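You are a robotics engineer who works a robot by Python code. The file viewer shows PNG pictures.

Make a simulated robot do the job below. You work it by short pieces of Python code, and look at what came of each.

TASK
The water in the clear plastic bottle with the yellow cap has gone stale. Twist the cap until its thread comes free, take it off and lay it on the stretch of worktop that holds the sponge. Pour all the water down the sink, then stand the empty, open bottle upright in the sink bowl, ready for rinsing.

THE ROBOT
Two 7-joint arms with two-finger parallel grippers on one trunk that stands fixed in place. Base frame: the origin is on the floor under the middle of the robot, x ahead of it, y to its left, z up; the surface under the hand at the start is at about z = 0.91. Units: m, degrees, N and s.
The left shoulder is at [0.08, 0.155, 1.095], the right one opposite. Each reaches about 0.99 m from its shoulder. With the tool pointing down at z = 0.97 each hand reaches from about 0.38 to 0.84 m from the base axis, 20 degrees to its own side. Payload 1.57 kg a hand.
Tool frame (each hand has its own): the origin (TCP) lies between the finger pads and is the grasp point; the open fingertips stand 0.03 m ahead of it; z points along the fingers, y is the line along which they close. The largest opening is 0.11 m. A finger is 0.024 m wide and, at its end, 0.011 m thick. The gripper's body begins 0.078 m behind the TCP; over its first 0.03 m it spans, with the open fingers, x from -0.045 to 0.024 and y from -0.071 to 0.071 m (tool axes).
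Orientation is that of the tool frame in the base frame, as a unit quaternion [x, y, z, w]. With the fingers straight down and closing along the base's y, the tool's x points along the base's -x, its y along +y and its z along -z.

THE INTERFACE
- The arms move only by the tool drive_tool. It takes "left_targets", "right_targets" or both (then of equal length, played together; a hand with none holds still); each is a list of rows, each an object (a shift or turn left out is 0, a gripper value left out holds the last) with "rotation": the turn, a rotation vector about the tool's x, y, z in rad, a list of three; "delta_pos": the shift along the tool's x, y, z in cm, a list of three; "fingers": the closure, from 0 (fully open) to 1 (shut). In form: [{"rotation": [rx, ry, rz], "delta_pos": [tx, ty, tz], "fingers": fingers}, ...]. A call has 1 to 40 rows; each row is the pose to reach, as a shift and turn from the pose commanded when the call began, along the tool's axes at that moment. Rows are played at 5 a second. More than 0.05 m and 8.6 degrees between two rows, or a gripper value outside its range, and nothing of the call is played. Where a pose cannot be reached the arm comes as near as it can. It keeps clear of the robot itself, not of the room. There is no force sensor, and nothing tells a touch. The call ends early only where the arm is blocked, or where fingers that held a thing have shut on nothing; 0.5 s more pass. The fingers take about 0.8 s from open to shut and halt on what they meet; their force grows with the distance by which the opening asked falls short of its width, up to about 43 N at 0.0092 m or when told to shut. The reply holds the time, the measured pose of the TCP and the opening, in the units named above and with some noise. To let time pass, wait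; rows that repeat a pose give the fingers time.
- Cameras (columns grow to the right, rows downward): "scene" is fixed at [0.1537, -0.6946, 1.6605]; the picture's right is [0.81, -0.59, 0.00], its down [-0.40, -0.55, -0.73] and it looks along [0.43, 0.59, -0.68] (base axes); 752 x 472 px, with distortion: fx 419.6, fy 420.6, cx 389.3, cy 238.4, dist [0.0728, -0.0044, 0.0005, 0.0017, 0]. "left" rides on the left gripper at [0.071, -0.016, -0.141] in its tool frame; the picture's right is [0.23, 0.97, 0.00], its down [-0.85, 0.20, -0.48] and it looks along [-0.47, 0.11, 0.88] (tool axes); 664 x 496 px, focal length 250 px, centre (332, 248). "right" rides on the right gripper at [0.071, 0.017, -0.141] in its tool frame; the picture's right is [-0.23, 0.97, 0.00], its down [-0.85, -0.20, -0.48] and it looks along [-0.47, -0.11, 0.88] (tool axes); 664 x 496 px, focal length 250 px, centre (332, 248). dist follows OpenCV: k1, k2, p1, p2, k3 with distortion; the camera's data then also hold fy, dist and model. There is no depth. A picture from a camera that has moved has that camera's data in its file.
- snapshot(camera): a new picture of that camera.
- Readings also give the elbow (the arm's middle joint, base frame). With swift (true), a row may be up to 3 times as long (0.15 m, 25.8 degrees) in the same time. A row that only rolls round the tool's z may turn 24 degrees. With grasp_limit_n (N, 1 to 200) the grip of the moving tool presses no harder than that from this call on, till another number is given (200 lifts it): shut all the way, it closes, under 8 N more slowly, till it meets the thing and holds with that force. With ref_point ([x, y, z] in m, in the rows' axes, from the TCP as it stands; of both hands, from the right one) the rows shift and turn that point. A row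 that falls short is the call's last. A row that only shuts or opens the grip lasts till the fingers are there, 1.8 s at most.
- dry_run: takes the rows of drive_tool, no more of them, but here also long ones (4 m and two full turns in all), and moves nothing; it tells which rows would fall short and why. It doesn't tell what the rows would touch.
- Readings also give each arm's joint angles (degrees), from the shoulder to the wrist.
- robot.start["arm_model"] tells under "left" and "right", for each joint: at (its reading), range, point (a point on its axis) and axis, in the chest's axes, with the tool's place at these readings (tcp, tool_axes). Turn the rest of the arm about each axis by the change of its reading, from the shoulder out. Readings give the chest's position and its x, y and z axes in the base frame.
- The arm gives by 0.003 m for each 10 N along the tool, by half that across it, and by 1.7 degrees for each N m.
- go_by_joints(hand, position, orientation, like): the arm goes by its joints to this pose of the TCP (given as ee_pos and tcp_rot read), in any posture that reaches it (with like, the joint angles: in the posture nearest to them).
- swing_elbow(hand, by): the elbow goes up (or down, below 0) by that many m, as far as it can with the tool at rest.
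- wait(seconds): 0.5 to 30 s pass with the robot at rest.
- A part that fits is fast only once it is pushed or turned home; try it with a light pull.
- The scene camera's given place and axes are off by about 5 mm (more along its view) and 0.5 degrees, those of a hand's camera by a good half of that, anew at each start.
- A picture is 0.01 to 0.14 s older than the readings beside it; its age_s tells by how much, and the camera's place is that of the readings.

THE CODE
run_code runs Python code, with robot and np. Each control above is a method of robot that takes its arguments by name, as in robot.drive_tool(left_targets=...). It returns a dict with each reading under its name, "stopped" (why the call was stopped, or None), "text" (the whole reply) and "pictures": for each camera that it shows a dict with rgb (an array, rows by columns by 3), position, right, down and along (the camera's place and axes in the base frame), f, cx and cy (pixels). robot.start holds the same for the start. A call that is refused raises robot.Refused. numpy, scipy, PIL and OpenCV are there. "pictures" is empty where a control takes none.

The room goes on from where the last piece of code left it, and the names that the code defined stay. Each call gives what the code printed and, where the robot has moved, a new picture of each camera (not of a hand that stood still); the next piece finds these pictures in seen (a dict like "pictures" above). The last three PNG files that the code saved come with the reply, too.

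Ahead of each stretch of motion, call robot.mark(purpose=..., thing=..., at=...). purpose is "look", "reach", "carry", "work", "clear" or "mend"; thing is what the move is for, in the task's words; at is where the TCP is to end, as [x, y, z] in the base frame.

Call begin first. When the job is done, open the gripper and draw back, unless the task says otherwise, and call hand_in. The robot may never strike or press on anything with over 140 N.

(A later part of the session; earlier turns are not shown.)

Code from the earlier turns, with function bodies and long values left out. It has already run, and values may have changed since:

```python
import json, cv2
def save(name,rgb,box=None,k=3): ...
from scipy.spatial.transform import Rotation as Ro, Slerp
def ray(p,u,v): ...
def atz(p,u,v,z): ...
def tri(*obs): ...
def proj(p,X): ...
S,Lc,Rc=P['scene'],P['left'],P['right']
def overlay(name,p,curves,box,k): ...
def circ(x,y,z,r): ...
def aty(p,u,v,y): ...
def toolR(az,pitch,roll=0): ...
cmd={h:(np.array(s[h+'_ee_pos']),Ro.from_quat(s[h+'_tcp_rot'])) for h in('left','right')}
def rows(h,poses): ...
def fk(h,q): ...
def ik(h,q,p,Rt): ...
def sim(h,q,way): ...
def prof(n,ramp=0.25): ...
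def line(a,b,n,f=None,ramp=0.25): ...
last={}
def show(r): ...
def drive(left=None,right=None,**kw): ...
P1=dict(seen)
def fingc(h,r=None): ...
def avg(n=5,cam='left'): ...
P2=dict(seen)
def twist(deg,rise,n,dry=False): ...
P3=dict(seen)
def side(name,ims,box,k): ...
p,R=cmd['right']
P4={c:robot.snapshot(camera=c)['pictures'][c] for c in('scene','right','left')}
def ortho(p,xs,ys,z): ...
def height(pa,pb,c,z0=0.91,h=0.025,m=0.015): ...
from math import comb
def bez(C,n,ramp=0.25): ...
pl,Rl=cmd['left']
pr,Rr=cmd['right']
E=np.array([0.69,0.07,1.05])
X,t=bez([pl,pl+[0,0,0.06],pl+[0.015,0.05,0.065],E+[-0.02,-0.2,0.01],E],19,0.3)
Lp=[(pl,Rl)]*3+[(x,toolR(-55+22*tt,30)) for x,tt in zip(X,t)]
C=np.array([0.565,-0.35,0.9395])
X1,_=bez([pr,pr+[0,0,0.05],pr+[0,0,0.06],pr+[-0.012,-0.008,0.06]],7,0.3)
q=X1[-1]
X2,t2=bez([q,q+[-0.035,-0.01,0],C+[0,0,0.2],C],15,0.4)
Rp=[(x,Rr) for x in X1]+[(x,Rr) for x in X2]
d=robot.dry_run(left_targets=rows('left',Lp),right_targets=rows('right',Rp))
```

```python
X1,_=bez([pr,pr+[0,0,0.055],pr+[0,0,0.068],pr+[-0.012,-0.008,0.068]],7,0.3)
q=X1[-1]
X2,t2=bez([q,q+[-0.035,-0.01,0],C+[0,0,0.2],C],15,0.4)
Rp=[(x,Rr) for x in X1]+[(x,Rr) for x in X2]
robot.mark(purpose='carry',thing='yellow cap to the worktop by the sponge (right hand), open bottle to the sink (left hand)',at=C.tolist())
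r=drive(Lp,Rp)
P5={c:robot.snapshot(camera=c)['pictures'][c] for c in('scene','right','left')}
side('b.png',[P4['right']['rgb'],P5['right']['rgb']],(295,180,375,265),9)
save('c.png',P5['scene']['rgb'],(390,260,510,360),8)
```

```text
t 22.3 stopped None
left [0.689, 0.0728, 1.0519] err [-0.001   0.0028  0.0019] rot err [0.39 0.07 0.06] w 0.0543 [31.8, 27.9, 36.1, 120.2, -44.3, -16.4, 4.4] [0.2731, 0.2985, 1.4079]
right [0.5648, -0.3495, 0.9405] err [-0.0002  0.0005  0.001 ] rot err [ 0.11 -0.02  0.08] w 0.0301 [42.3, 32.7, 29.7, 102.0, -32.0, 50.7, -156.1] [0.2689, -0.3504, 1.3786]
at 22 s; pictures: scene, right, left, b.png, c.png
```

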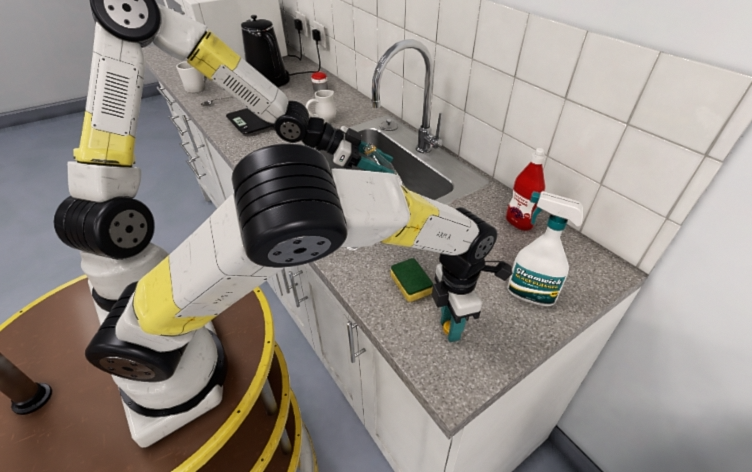

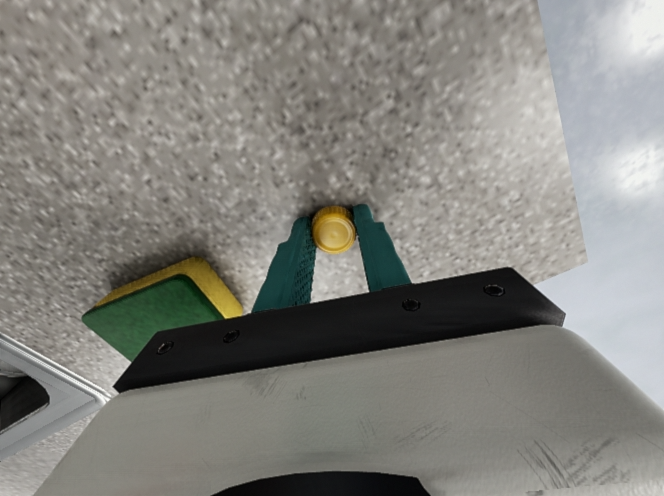

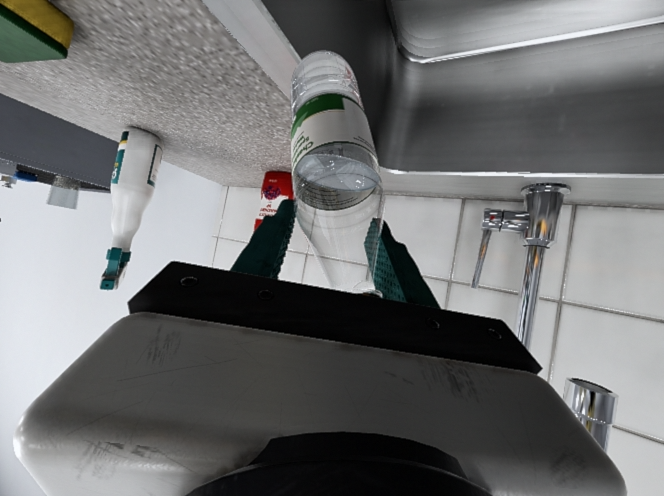

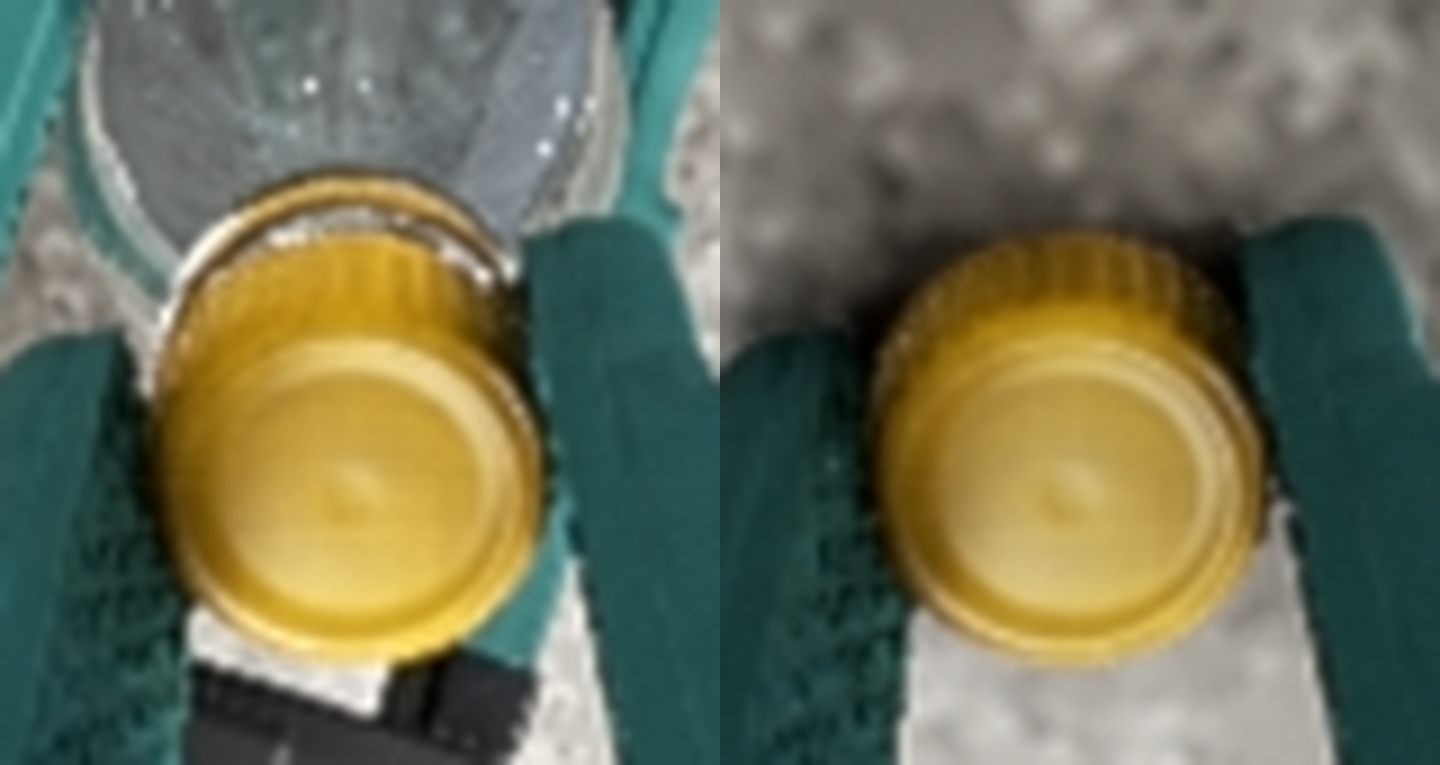

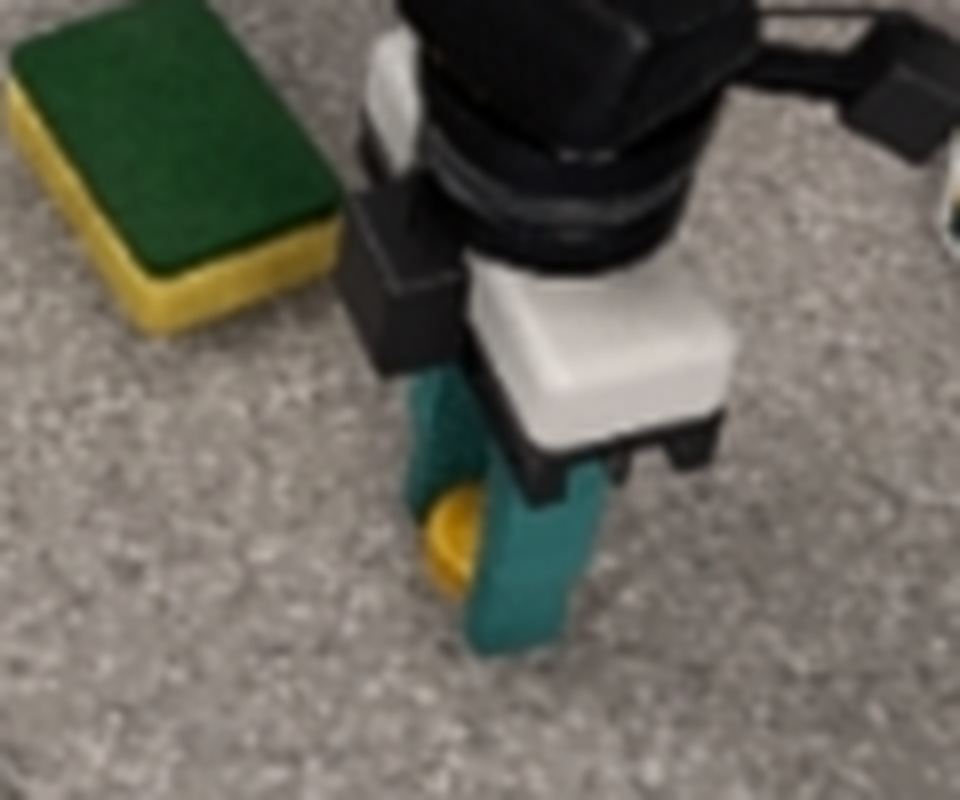

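```python
P5b=dict(seen)
P6={c:robot.snapshot(camera=c)['pictures'][c] for c in('scene','left')}
side('a.png',[P5['left']['rgb'],P6['left']['rgb']],(240,30,440,320),4)
save('b.png',P6['scene']['rgb'],(310,100,450,210),8)
save('c.png',P6['left']['rgb'],None,2)
```

```text
at 22 s; pictures: a.png, b.png, c.png
```

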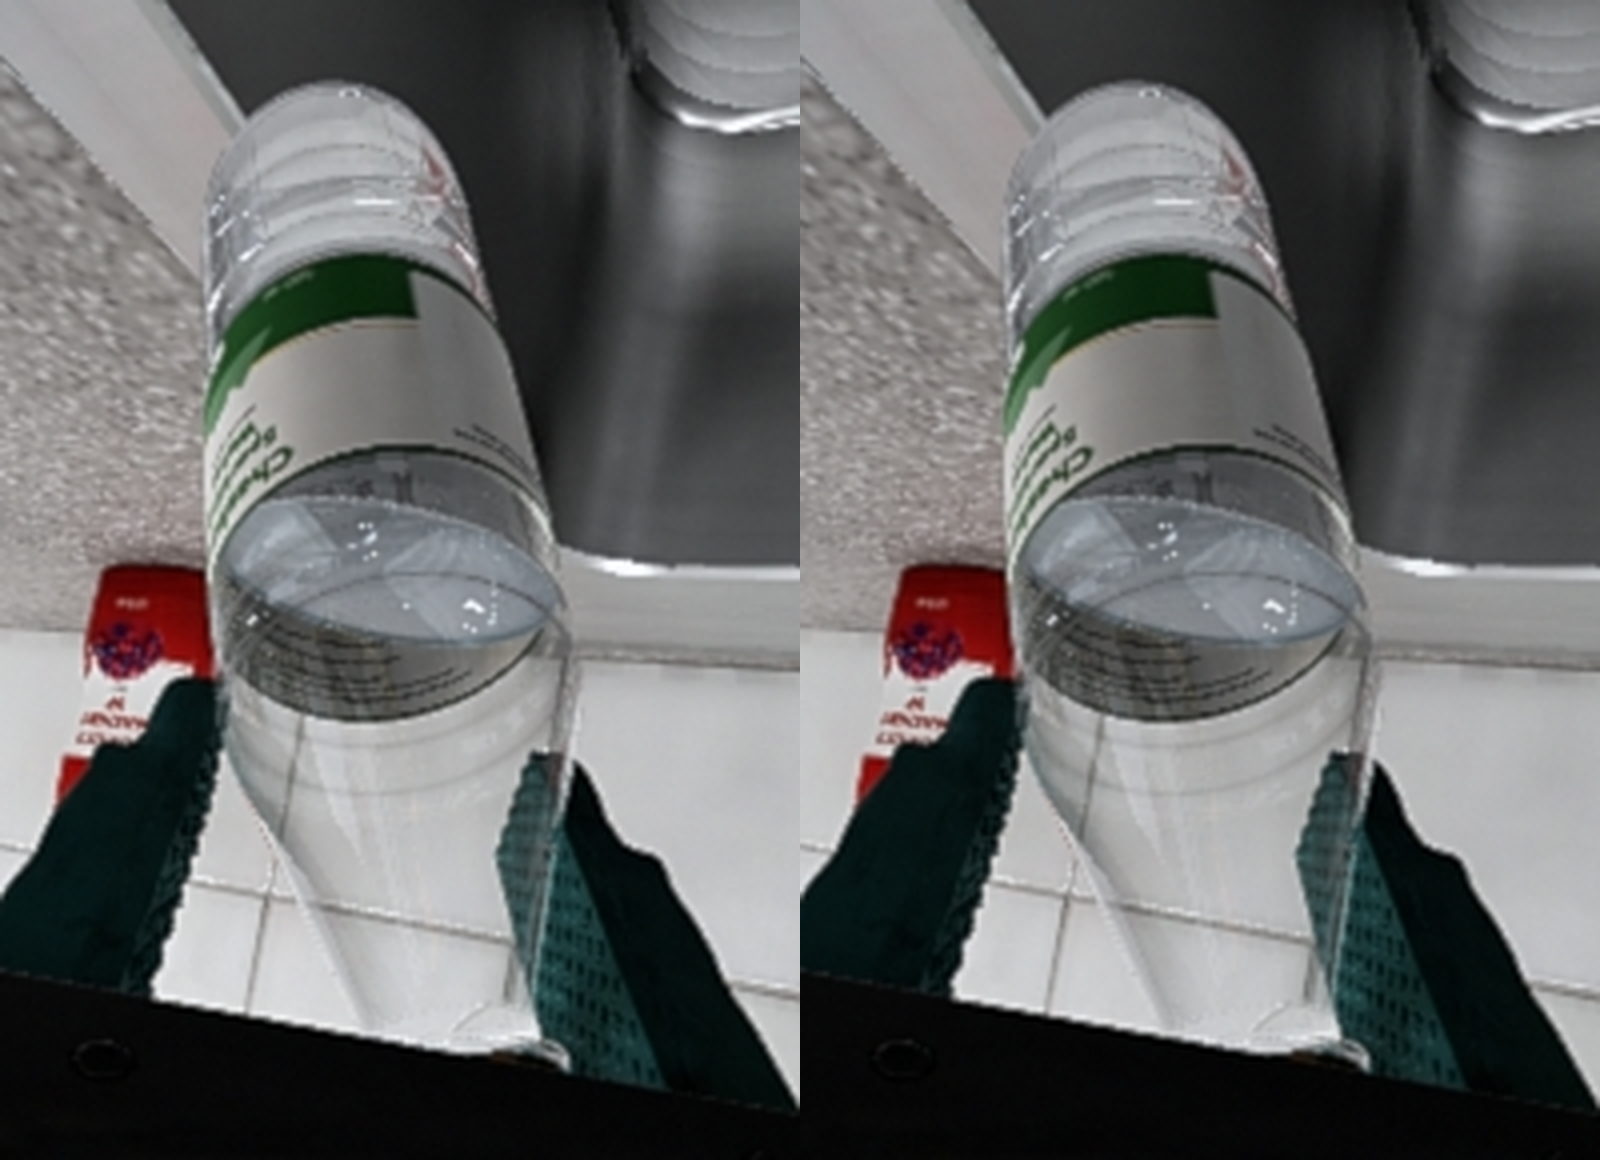

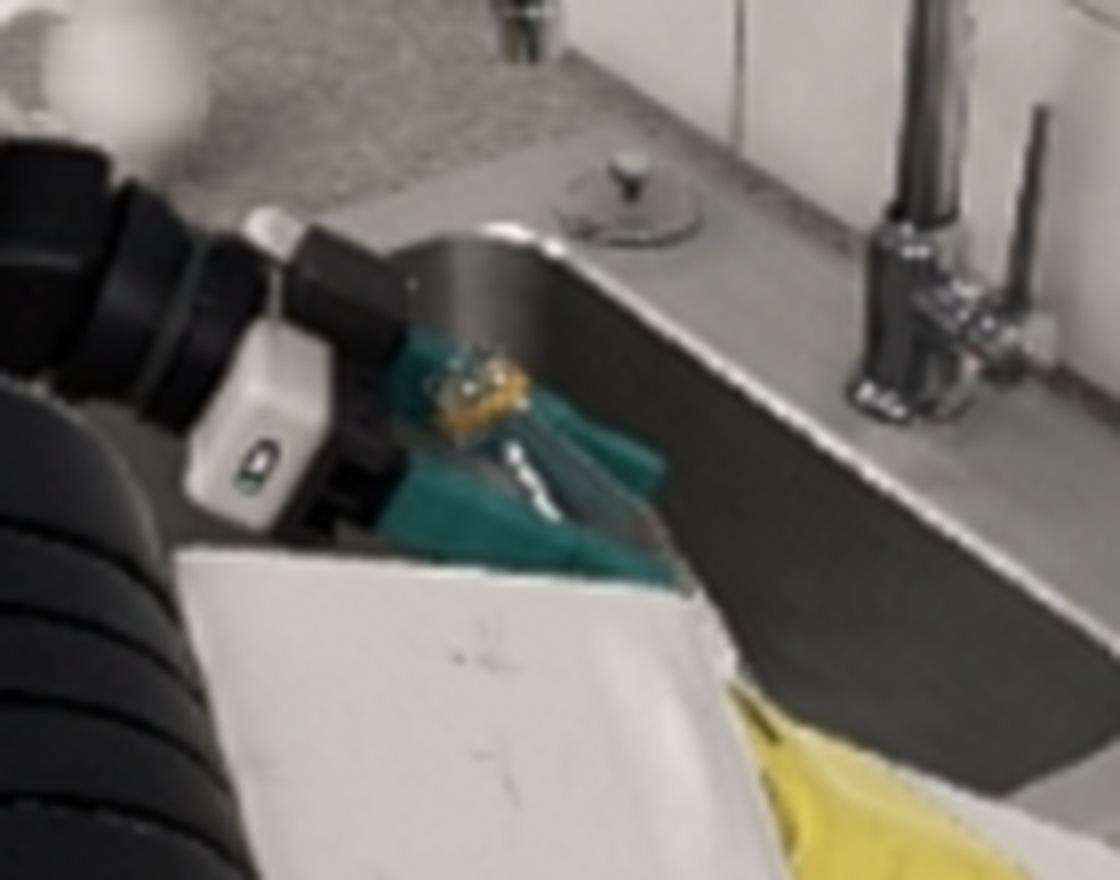

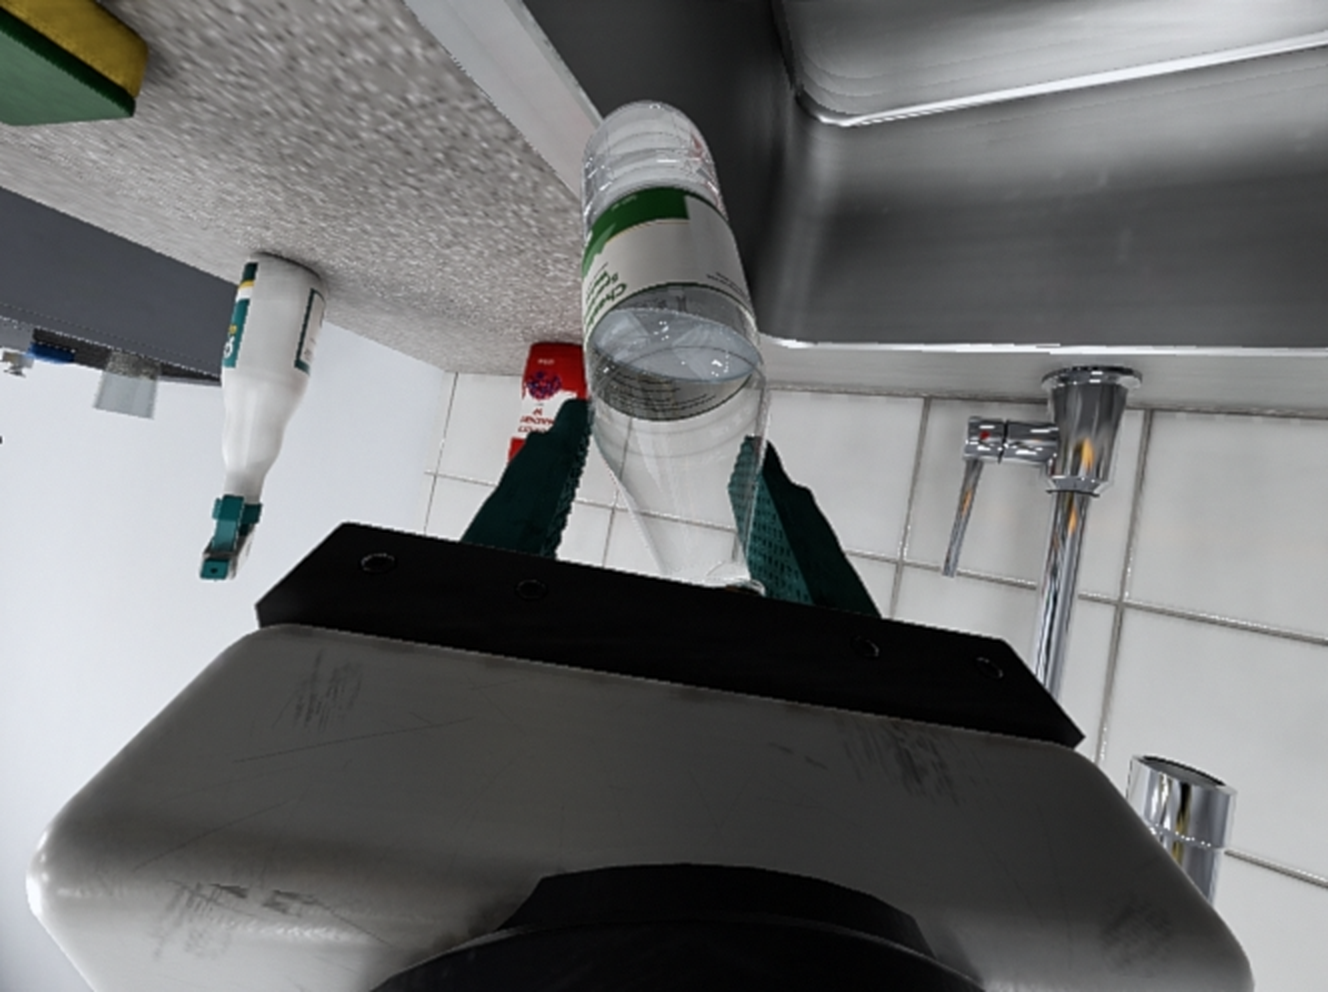

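```python
from scipy.optimize import least_squares
def frame(a):
    a=a/np.linalg.norm(a);u=np.cross(a,[1,0,0]);u/=np.linalg.norm(u);return a,u,np.cross(a,u)
def bcirc(o,a,h,r,n=360):
    a,u,v=frame(a);t=np.linspace(0,2*np.pi,n);return o+a*h+r*(np.outer(np.cos(t),u)+np.outer(np.sin(t),v))
def dseg(uv,q):
    A=uv[:-1];D=uv[1:]-A;t=np.clip(((q-A)*D).sum(1)/(D*D).sum(1),0,1);return np.linalg.norm(A+D*t[:,None]-q,axis=1).min()
def fitb(obs,x0):
    def res(x):
        o=x[:3];a=Ro.from_rotvec([x[3],x[4],0]).apply([0,0,1]);e=[]
        for p,h,r,pts in obs:
            if r==0: e+=list(proj(p,o+a*h)[0]-pts[0]);continue
            uv=proj(p,bcirc(o,a,h,r));e+=[dseg(uv,q) for q in pts]
        return e
    f=least_squares(res,x0,x_scale=[.01,.01,.01,.1,.1]);x=f.x
    return x[:3],Ro.from_rotvec([x[3],x[4],0]).apply([0,0,1]),np.round(f.fun,1)
cvt=lambda pts,o,k:np.array(pts,float)/k+o
top=cvt([(215,565),(250,505),(300,468),(390,447),(460,455),(510,482),(548,540),(545,640),(480,695),(380,722),(290,705),(235,660)],(240,30),4)
bot=cvt([(207,385),(240,310),(300,268),(370,253),(430,262),(485,312)],(240,30),4)
o,a,e=fitb([(P6['left'],0.110,0.0315,top),(P6['left'],0.061,0.0315,bot),(P6['scene'],0.198,0,cvt([(483,400)],(310,100),8))],[0.72,0.0,0.93,-0.4,-0.2])
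print(o,a,np.degrees(np.arccos(a[2])),e)
PROF=[(0,0.025),(0.008,0.0312),(0.061,0.0315),(0.110,0.0315),(0.138,0.031),(0.19,0.013),(0.198,0.016),(0.212,0.0125)]
cv=[(bcirc(o,a,h,r),(255,0,0)) for h,r in PROF]
print('lowest',[c[np.argmin(c[:,2])] for c,_ in cv[:2]])
rim=[(np.array([[0.52,y,0.912],[1.0,y,0.912]]),(0,255,0)) for y in(-0.022,0.014)]
overlay('a.png',P6['left'],cv+rim+[(c,(255,255,0)) for c,_ in fingc('left')],(220,20,440,320),4)
overlay('b.png',P6['scene'],cv+rim,(310,100,450,250),7)
Rm=Ro.from_quat(last['left_tcp_rot']);pm=np.array(last['left_ee_pos'])
print('in tool',Rm.inv().apply(o-pm),Rm.inv().apply(a),[Rm.inv().apply(o+a*h-pm) for h in(0.138,0.16,0.198)])
side('c.png',[S['rgb'],P6['scene']['rgb']],(375,235,455,315),9)
```

```text
[0.7298 0.0156 0.913 ] [-0.2933  0.4156  0.8609] 30.577852371679295 [2.1 0.5 0.7 0.8 0.6 0.7 3.2 0.6 1.  1.2 0.2 1.9 0.7 0.7 0.8 1.  1.2 1.8
 0.6 1. ]
lowest [array([0.7174, 0.0332, 0.9003]), array([0.712 , 0.0409, 0.9041])]
in tool [ 0.0869 -0.0266  0.1263] [-0.5047  0.1938 -0.8413] [array([0.0172, 0.0001, 0.0103]), array([ 0.0061,  0.0044, -0.0083]), array([-0.013 ,  0.0118, -0.0402])]
at 22 s; pictures: a.png, b.png, c.png
```

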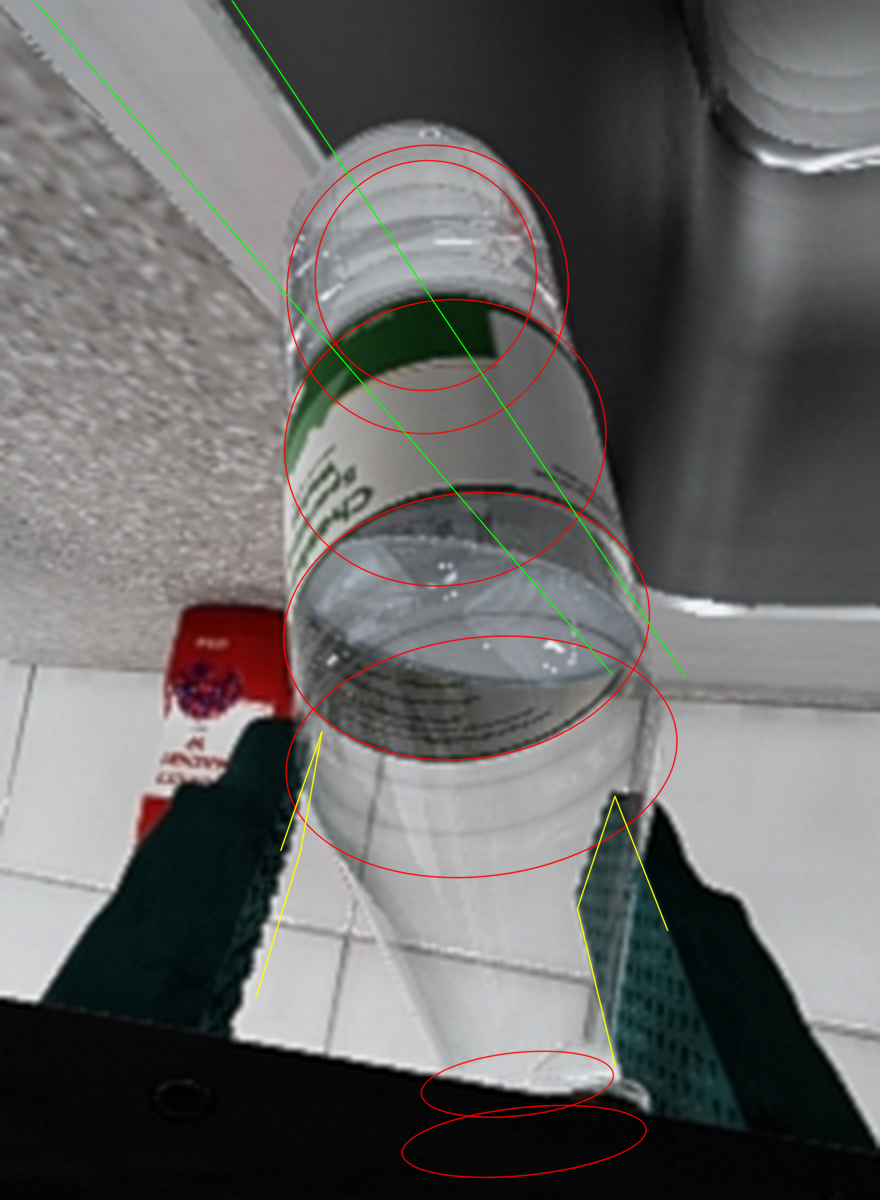

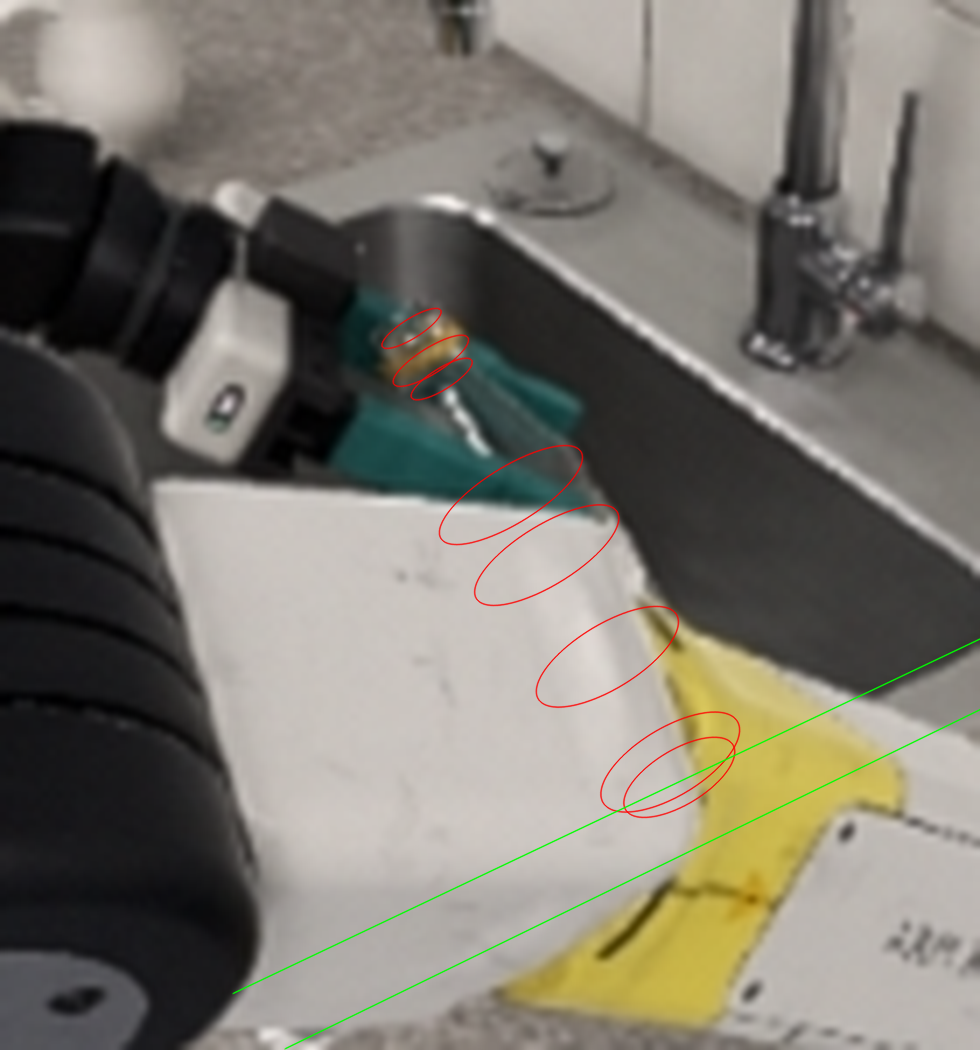

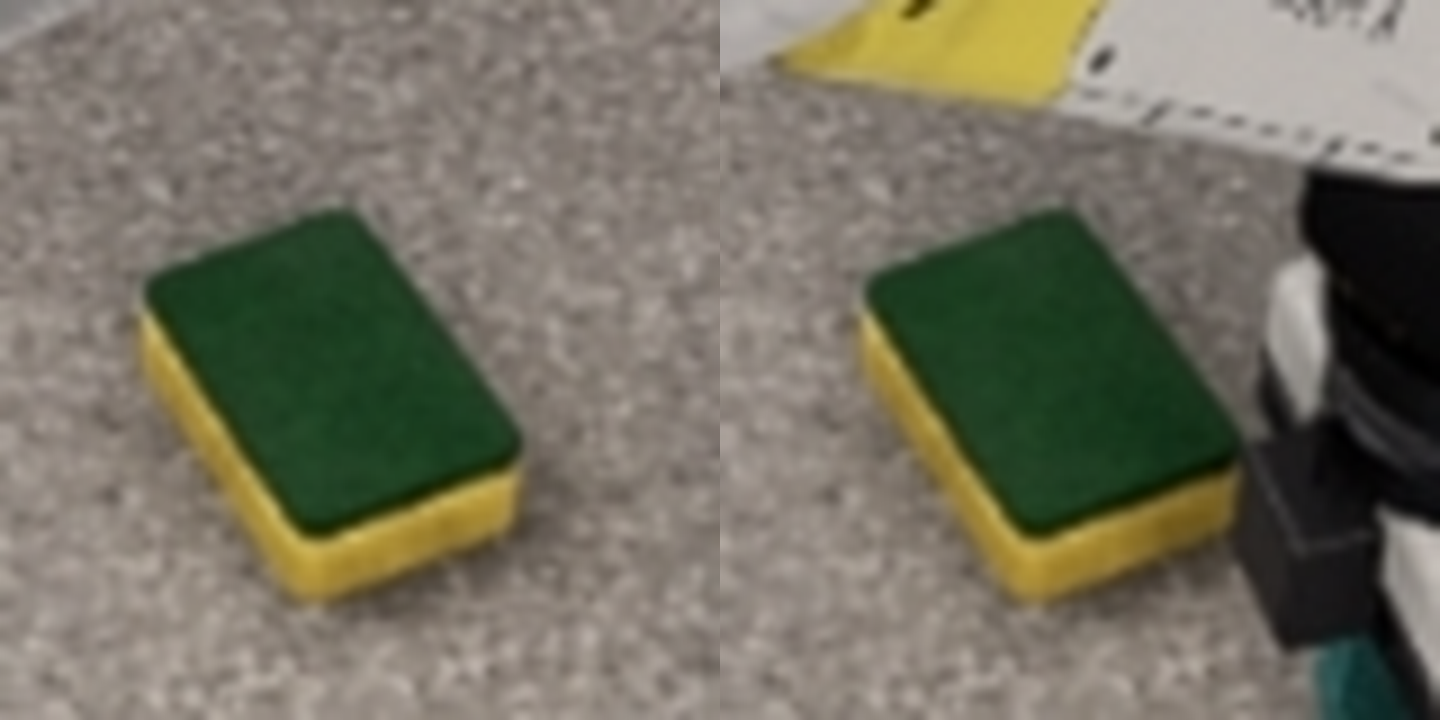

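```python
RB=0.0305
sil=None
o,a,e=fitb([(P6['left'],0.110,RB,top),(P6['left'],0.062,RB,bot),(P6['scene'],0.198,0,cvt([(483,400)],(310,100),8))],[0.72,0.0,0.93,-0.4,-0.2])
print(o,a,e)
def boxes(h,w):
    cy=-0.016 if h=='left' else 0.017
    Bx=[([-.024,-.072,-.135],[.024,.072,-.078]),([-.045,-.027,-.125],[-.024,.027,-.078]),([-.038,-.038,-.29],[.038,.038,-.135]),([.06,cy-.018,-.175],[.1,cy+.018,-.135])]
    for sg in(1,-1):
        for t,z0,z1 in((.013,0,.03),(.019,-.078,0)):
            ys=sorted([sg*(w/2),sg*(w/2+t)]);Bx.append(([-.012,ys[0],z0],[.012,ys[1],z1]))
    return [(np.array(l),np.array(u)) for l,u in Bx]
def cloud(h,p,R,w):
    out=[]
    for l,u in boxes(h,w):
        g=np.stack(np.meshgrid(*[np.linspace(l[i],u[i],max(2,int((u[i]-l[i])/0.01)+1)) for i in range(3)]),-1).reshape(-1,3);out.append(g)
    return p+R.apply(np.vstack(out))
def dist_hand(Q,h,p,R,w):
    q=R.inv().apply(Q-p);return min(np.linalg.norm(np.maximum(0,np.maximum(l-q,q-u)),axis=1).min() for l,u in boxes(h,w))
def grasp(o,a,psi,al,h,dep):
    d0=np.cross(a,[0,0,1]);d0/=np.linalg.norm(d0);e=np.cross(a,d0)
    ps,al=np.radians([psi,al]);d=np.cos(ps)*d0+np.sin(ps)*e
    z=np.cos(al)*d-np.sin(al)*a;x=-np.cos(al)*a-np.sin(al)*d
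    return o+a*h-dep*z,Ro.from_matrix(np.stack([x,np.cross(z,x),z],1))
for psi in(30,50,70,85):
  for al,h in((30,0.075),(35,0.075),(35,0.068),(30,0.085)):
    p,R=grasp(o,a,psi,al,h,0.01);z=R.apply([0,0,1])
    Q=np.vstack([cloud('right',p,R,w) for w in(0.1,0.06)])
    d=robot.dry_run(right_targets=rows('right',[(C+[0,0,0.08],Rr,0.1),(p-0.1*z,R,0.1),(p,R,0.1),(p,R,0.45)]))['text']
    print(psi,al,h,np.round(p,3),np.round(z,2),'clear',round(dist_hand(Q,'left',pm,Rm,0.056),3),'low',round(Q[:,2].min(),3),d[:200])
```

```text
[0.7259 0.0177 0.9143] [-0.2936  0.4148  0.8612] [ 1.9  0.4  0.8  0.9  0.8  0.5  2.9  0.9  1.3  1.5  0.5  1.6  0.5  0.7
  0.8  1.   1.2  1.7 -1.1  0.7]
30 30 0.075 [0.698 0.044 0.985] [ 0.54  0.53 -0.65] clear 0.0 low 0.931 every row is in reach
30 35 0.075 [0.698 0.044 0.986] [ 0.54  0.46 -0.7 ] clear 0.0 low 0.93 every row is in reach
30 35 0.068 [0.701 0.041 0.98 ] [ 0.54  0.46 -0.7 ] clear 0.0 low 0.924 every row is in reach
30 30 0.085 [0.696 0.048 0.994] [ 0.54  0.53 -0.65] clear 0.0 low 0.939 every row is in reach
50 30 0.075 [0.701 0.043 0.987] [ 0.27  0.58 -0.77] clear 0.003 low 0.936 every row is in reach
50 35 0.075 [0.701 0.044 0.987] [ 0.29  0.51 -0.81] clear 0.0 low 0.936 every row is in reach
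50 35 0.068 [0.703 0.041 0.981] [ 0.29  0.51 -0.81] clear 0.0 low 0.93 every row is in reach
50 30 0.085 [0.698 0.047 0.995] [ 0.27  0.58 -0.77] clear 0.002 low 0.945 every row is in reach
70 30 0.075 [0.704 0.043 0.987] [-0.02  0.54 -0.84] clear 0.007 low 0.945 every row is in reach
70 35 0.075 [0.704 0.044 0.988] [ 0.01  0.47 -0.89] clear 0.003 low 0.945 every row is in reach
70 35 0.068 [0.706 0.041 0.982] [ 0.01  0.47 -0.89] clear 0.0 low 0.939 every row is in reach
70 30 0.085 [0.701 0.048 0.996] [-0.02  0.54 -0.84] clear 0.01 low 0.954 every row is in reach
85 30 0.075 [0.706 0.044 0.988] [-0.22  0.44 -0.87] clear 0.007 low 0.953 every row is in reach
85 35 0.075 [0.706 0.045 0.988] [-0.18  0.38 -0.91] clear 0.005 low 0.953 every row is in reach
85 35 0.068 [0.708 0.042 0.982] [-0.18  0.38 -0.91] clear 0.008 low 0.947 every row is in reach
85 30 0.085 [0.703 0.049 0.996] [-0.22  0.44 -0.87] clear 0.003 low 0.961 every row is in reach
at 22 s; pictures: scene
```

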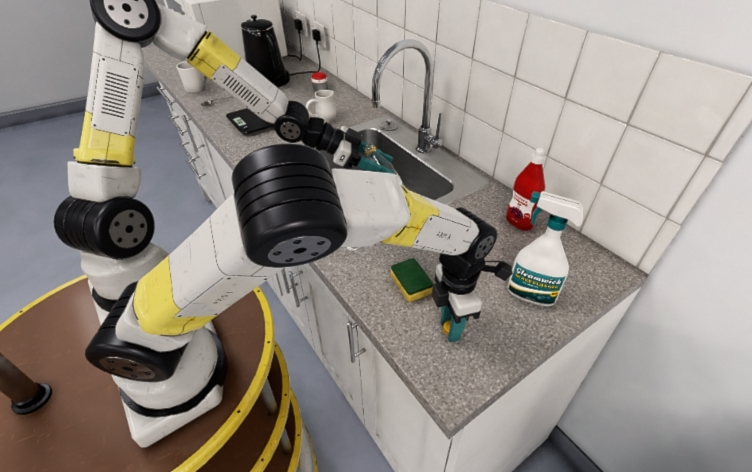

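```python
FL=Ro.from_rotvec([0,0,np.pi])
QL=cloud('left',pm,Rm,0.057); QL=QL[np.linalg.norm(QL-pm,axis=1)<0.2]
for flip in(0,1):
  for al in(20,25,30,35):
    for h in(0.055,0.065,0.075,0.085):
      row=[]
      for psi in(-40,-20,0,20,40,50,60,70,80,90,100,110):
        p,R=grasp(o,a,psi,al,h,0.012)
        if flip:R=R*FL
        row.append(int(1000*min(dist_hand(QL,'right',p,R,w) for w in(0.1,0.08,0.06))))
      print(flip,al,h,row)
```

```text
0 20 0.055 [41, 33, 26, 23, 18, 15, 14, 14, 16, 20, 26, 31]
0 20 0.065 [31, 26, 22, 20, 17, 17, 16, 18, 19, 23, 25, 27]
0 20 0.075 [22, 17, 13, 16, 13, 14, 16, 16, 13, 13, 15, 17]
0 20 0.085 [12, 8, 4, 7, 11, 15, 16, 12, 6, 4, 6, 8]
0 25 0.055 [37, 25, 18, 14, 12, 10, 9, 10, 12, 15, 21, 24]
0 25 0.065 [29, 20, 14, 12, 9, 9, 10, 13, 16, 19, 21, 24]
0 25 0.075 [20, 14, 10, 11, 8, 8, 10, 13, 10, 10, 12, 15]
0 25 0.085 [11, 5, 1, 3, 8, 10, 13, 10, 6, 1, 3, 6]
0 30 0.055 [21, 16, 10, 7, 6, 5, 4, 5, 8, 12, 17, 16]
0 30 0.065 [13, 11, 7, 4, 0, 0, 2, 5, 12, 15, 17, 19]
0 30 0.075 [4, 7, 4, 2, 0, 1, 4, 9, 7, 6, 9, 12]
0 30 0.085 [0, 0, 0, 1, 1, 3, 7, 8, 5, 0, 0, 3]
0 35 0.055 [3, 7, 2, 0, 0, 0, 0, 0, 3, 8, 13, 10]
0 35 0.065 [0, 3, 0, 0, 0, 0, 0, 1, 7, 10, 11, 15]
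0 35 0.075 [0, 0, 0, 0, 0, 0, 0, 5, 6, 2, 3, 7]
0 35 0.085 [0, 0, 0, 0, 0, 0, 2, 7, 2, 0, 0, 0]
1 20 0.055 [16, 4, 13, 24, 30, 28, 27, 27, 28, 31, 34, 36]
1 20 0.065 [11, 1, 11, 18, 26, 23, 22, 22, 22, 23, 25, 27]
1 20 0.075 [7, 0, 10, 16, 19, 22, 21, 16, 13, 13, 15, 17]
1 20 0.085 [3, 0, 4, 7, 11, 17, 16, 12, 6, 4, 6, 8]
1 25 0.055 [4, 0, 2, 11, 23, 20, 19, 19, 21, 24, 29, 33]
1 25 0.065 [1, 0, 1, 8, 20, 17, 16, 16, 18, 19, 21, 24]
1 25 0.075 [0, 0, 0, 10, 14, 19, 18, 13, 10, 10, 12, 15]
1 25 0.085 [0, 0, 0, 3, 8, 13, 14, 10, 6, 1, 3, 6]
1 30 0.055 [0, 0, 0, 7, 15, 12, 11, 12, 13, 17, 22, 28]
1 30 0.065 [0, 0, 0, 7, 15, 13, 12, 12, 14, 15, 17, 20]
1 30 0.075 [0, 0, 0, 7, 10, 13, 14, 12, 7, 6, 9, 12]
1 30 0.085 [0, 0, 0, 2, 6, 11, 12, 8, 5, 0, 0, 3]
1 35 0.055 [0, 0, 0, 7, 9, 6, 5, 5, 7, 10, 15, 22]
1 35 0.065 [0, 0, 0, 7, 9, 8, 7, 8, 10, 10, 11, 15]
1 35 0.075 [0, 0, 0, 3, 5, 5, 7, 10, 6, 2, 3, 7]
1 35 0.085 [0, 0, 0, 0, 3, 6, 8, 7, 2, 0, 0, 0]
at 22 s; pictures: none, as the robot has not moved
```

```python
noz=tri((S,535,197),(P6['left'],107,286));print(noz)
spout=tri((P6['scene'],376,107),(P6['left'],593,385));print('spout',spout)
def bcloud(o,a): 
    hs=np.linspace(0,0.212,40);return np.vstack([bcirc(o,a,h,np.interp(h,*zip(*PROF)),24) for h in hs])
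QB=bcloud(o,a)
QS=np.vstack([np.linspace(noz[0],[0.80,-0.43,1.18],10),np.linspace(noz[0],[0.756,-0.348,1.11],5),np.linspace([0.745,-0.35,0.91],[0.745,-0.35,1.04],8)])
pg,Rq=grasp(o,a,88,29,0.066,0.012)
_,Rpre=grasp(o,a,78,29,0.066,0.012)
ppre=pg-0.085*Rpre.apply([0,0,1])
X,t=bez([C,C+[0,0,0.15],[0.57,-0.12,1.09],ppre+[-0.01,-0.09,0.04],ppre],16,0.28)
sl=Slerp([0,1],Ro.concatenate([Rr,Rpre]))
Rp=[(x,sl(min(tt,1)),0.42 if i<3 else 0.12) for i,(x,tt) in enumerate(zip(X,t))]
In=line((ppre,Rpre),(pg,Rq),6,0.12)
for x,R,_ in Rp+In: print(np.round(x,3),[round(dist_hand(Q,'right',x,R,0.098),3) for Q in(QS,QL,QB)])
print(robot.dry_run(right_targets=rows('right',Rp+In))['text'],np.linalg.norm(np.diff(X,axis=0),axis=1).max())
sim('right',last['right_joint angles'],[Rp[5],Rp[10],Rp[-1],In[-1]])
```

```text
(array([ 0.7533, -0.3392,  1.1705]), [0.0015, 0.0015])
spout (array([0.7873, 0.2395, 1.1128]), [0.0011, 0.0011])
[ 0.565 -0.35   0.944] [np.float64(0.1), np.float64(0.32), np.float64(0.306)]
[ 0.565 -0.349  0.957] [np.float64(0.103), np.float64(0.32), np.float64(0.306)]
[ 0.565 -0.343  0.979] [np.float64(0.103), np.float64(0.315), np.float64(0.304)]
[ 0.567 -0.329  1.006] [np.float64(0.099), np.float64(0.303), np.float64(0.294)]
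[ 0.571 -0.3    1.034] [np.float64(0.089), np.float64(0.275), np.float64(0.273)]
[ 0.579 -0.267  1.054] [np.float64(0.079), np.float64(0.241), np.float64(0.245)]
[ 0.59  -0.231  1.067] [np.float64(0.074), np.float64(0.205), np.float64(0.213)]
[ 0.605 -0.195  1.076] [np.float64(0.076), np.float64(0.166), np.float64(0.18)]
[ 0.623 -0.16   1.081] [np.float64(0.081), np.float64(0.128), np.float64(0.145)]
[ 0.644 -0.127  1.083] [np.float64(0.086), np.float64(0.092), np.float64(0.113)]
[ 0.668 -0.095  1.081] [np.float64(0.095), np.float64(0.063), np.float64(0.086)]
[ 0.693 -0.063  1.076] [np.float64(0.111), np.float64(0.049), np.float64(0.067)]
[ 0.709 -0.038  1.068] [np.float64(0.129), np.float64(0.048), np.float64(0.054)]
[ 0.718 -0.019  1.061] [np.float64(0.145), np.float64(0.047), np.float64(0.047)]
[ 0.721 -0.007  1.056] [np.float64(0.155), np.float64(0.035), np.float64(0.043)]
[ 0.721 -0.003  1.054] [np.float64(0.159), np.float64(0.031), np.float64(0.039)]
[0.72  0.    1.049] [np.float64(0.164), np.float64(0.029), np.float64(0.036)]
[0.718 0.009 1.033] [np.float64(0.177), np.float64(0.029), np.float64(0.026)]
[0.715 0.018 1.018] [np.float64(0.19), np.float64(0.029), np.float64(0.018)]
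[0.713 0.028 1.002] [np.float64(0.198), np.float64(0.028), np.float64(0.015)]
[0.711 0.037 0.987] [np.float64(0.207), np.float64(0.023), np.float64(0.017)]
[0.71  0.04  0.981] [np.float64(0.211), np.float64(0.017), np.float64(0.018)]
every row is in reach 0.0398759665376009
[ 0.579 -0.267  1.054] [  36.   29.   34.   90.  -17.   71. -144.] 0.0 elb [ 0.27 -0.32  1.4 ] wr [ 0.6  -0.31  1.29]
[ 0.668 -0.095  1.081] [  18.   43.   33.   68.   -8.   81. -116.] 0.0 elb [ 0.36 -0.27  1.34] wr [ 0.7  -0.19  1.3 ]
[ 0.721 -0.003  1.054] [   9.   55.   32.   54.   -4.   80. -103.] 0.0 elb [ 0.42 -0.22  1.29] wr [ 0.75 -0.13  1.26]
[0.71  0.04  0.981] [   3.   64.   31.   48.   -7.   84. -106.] 0.0 elb [ 0.45 -0.18  1.24] wr [ 0.77 -0.06  1.19]
at 22 s; pictures: scene
```

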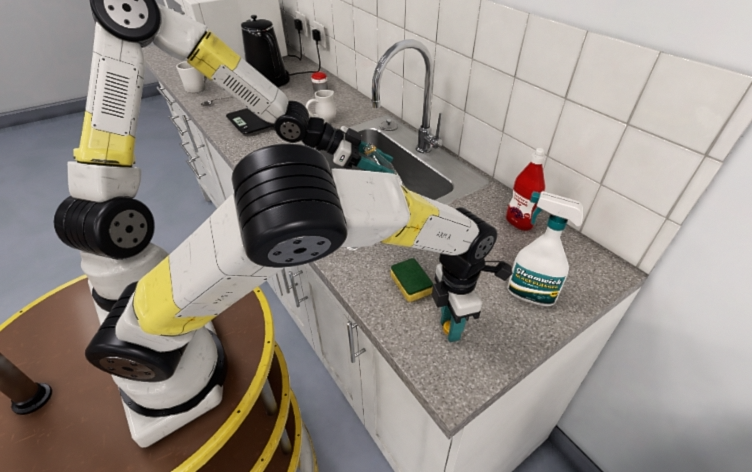

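```python
robot.mark(purpose='clear',thing='yellow cap',at=C.tolist())
r=drive(right=[(C,Rr,0.5)])
robot.mark(purpose='mend',thing='clear plastic bottle that slipped in the left hand',at=ppre.tolist())
r=drive(right=Rp)
```

```text
t 23.3 stopped None
left [0.689, 0.073, 1.0518] err [-0.001   0.003   0.0018] rot err [0.39 0.07 0.06] w 0.0542 [32.1, 28.0, 36.3, 120.2, -44.5, -16.4, 4.5] [0.2717, 0.3008, 1.4084]
right [0.5646, -0.3499, 0.9405] err [-0.0004  0.0001  0.001 ] rot err [ 0.11 -0.02  0.08] w 0.0551 [42.3, 32.7, 29.7, 102.0, -32.0, 50.7, -156.1] [0.2689, -0.3504, 1.3786]
t 27.4 stopped None
left [0.689, 0.0732, 1.0517] err [-0.001   0.0032  0.0017] rot err [0.21 0.02 0.12] w 0.0542 [32.3, 28.0, 36.5, 120.3, -44.6, -16.4, 4.7] [0.2717, 0.3008, 1.4084]
right [0.7205, -0.004, 1.0526] err [-0.0007 -0.0009 -0.0013] rot err [-0.17 -0.07  0.41] w 0.0969 [9.4, 53.6, 32.6, 55.7, -3.3, 79.0, -103.4] [0.4138, -0.2198, 1.2958]
at 27 s; pictures: scene, right
```

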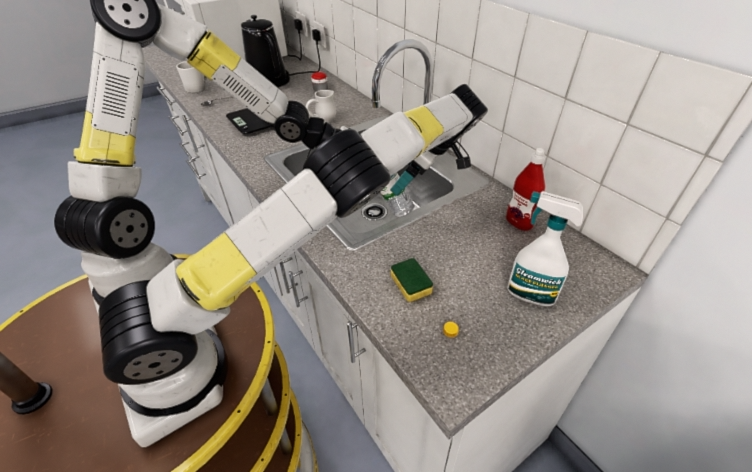

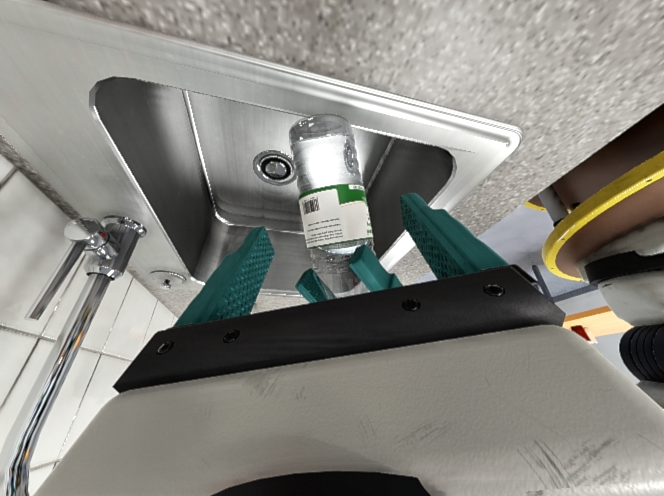

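```python
P7=dict(seen);P7['left']=robot.snapshot(camera='left')['pictures']['left']
PROF=[(0,0.024),(0.008,0.0303),(0.062,0.0305),(0.110,0.0305),(0.132,0.030),(0.19,0.013),(0.198,0.016),(0.212,0.0125)]
cv=[(bcirc(o,a,h,r),(255,0,0)) for h,r in PROF]
overlay('a.png',P7['right'],cv+[(c,(255,255,0)) for c,_ in fingc('left')+fingc('right')],(240,100,440,310),5)
side('b.png',[P6['left']['rgb'],P7['left']['rgb']],(240,30,440,320),4)
overlay('c.png',P7['scene'],cv,(360,150,450,235),10)
```

```text
at 27 s; pictures: a.png, b.png, c.png
```

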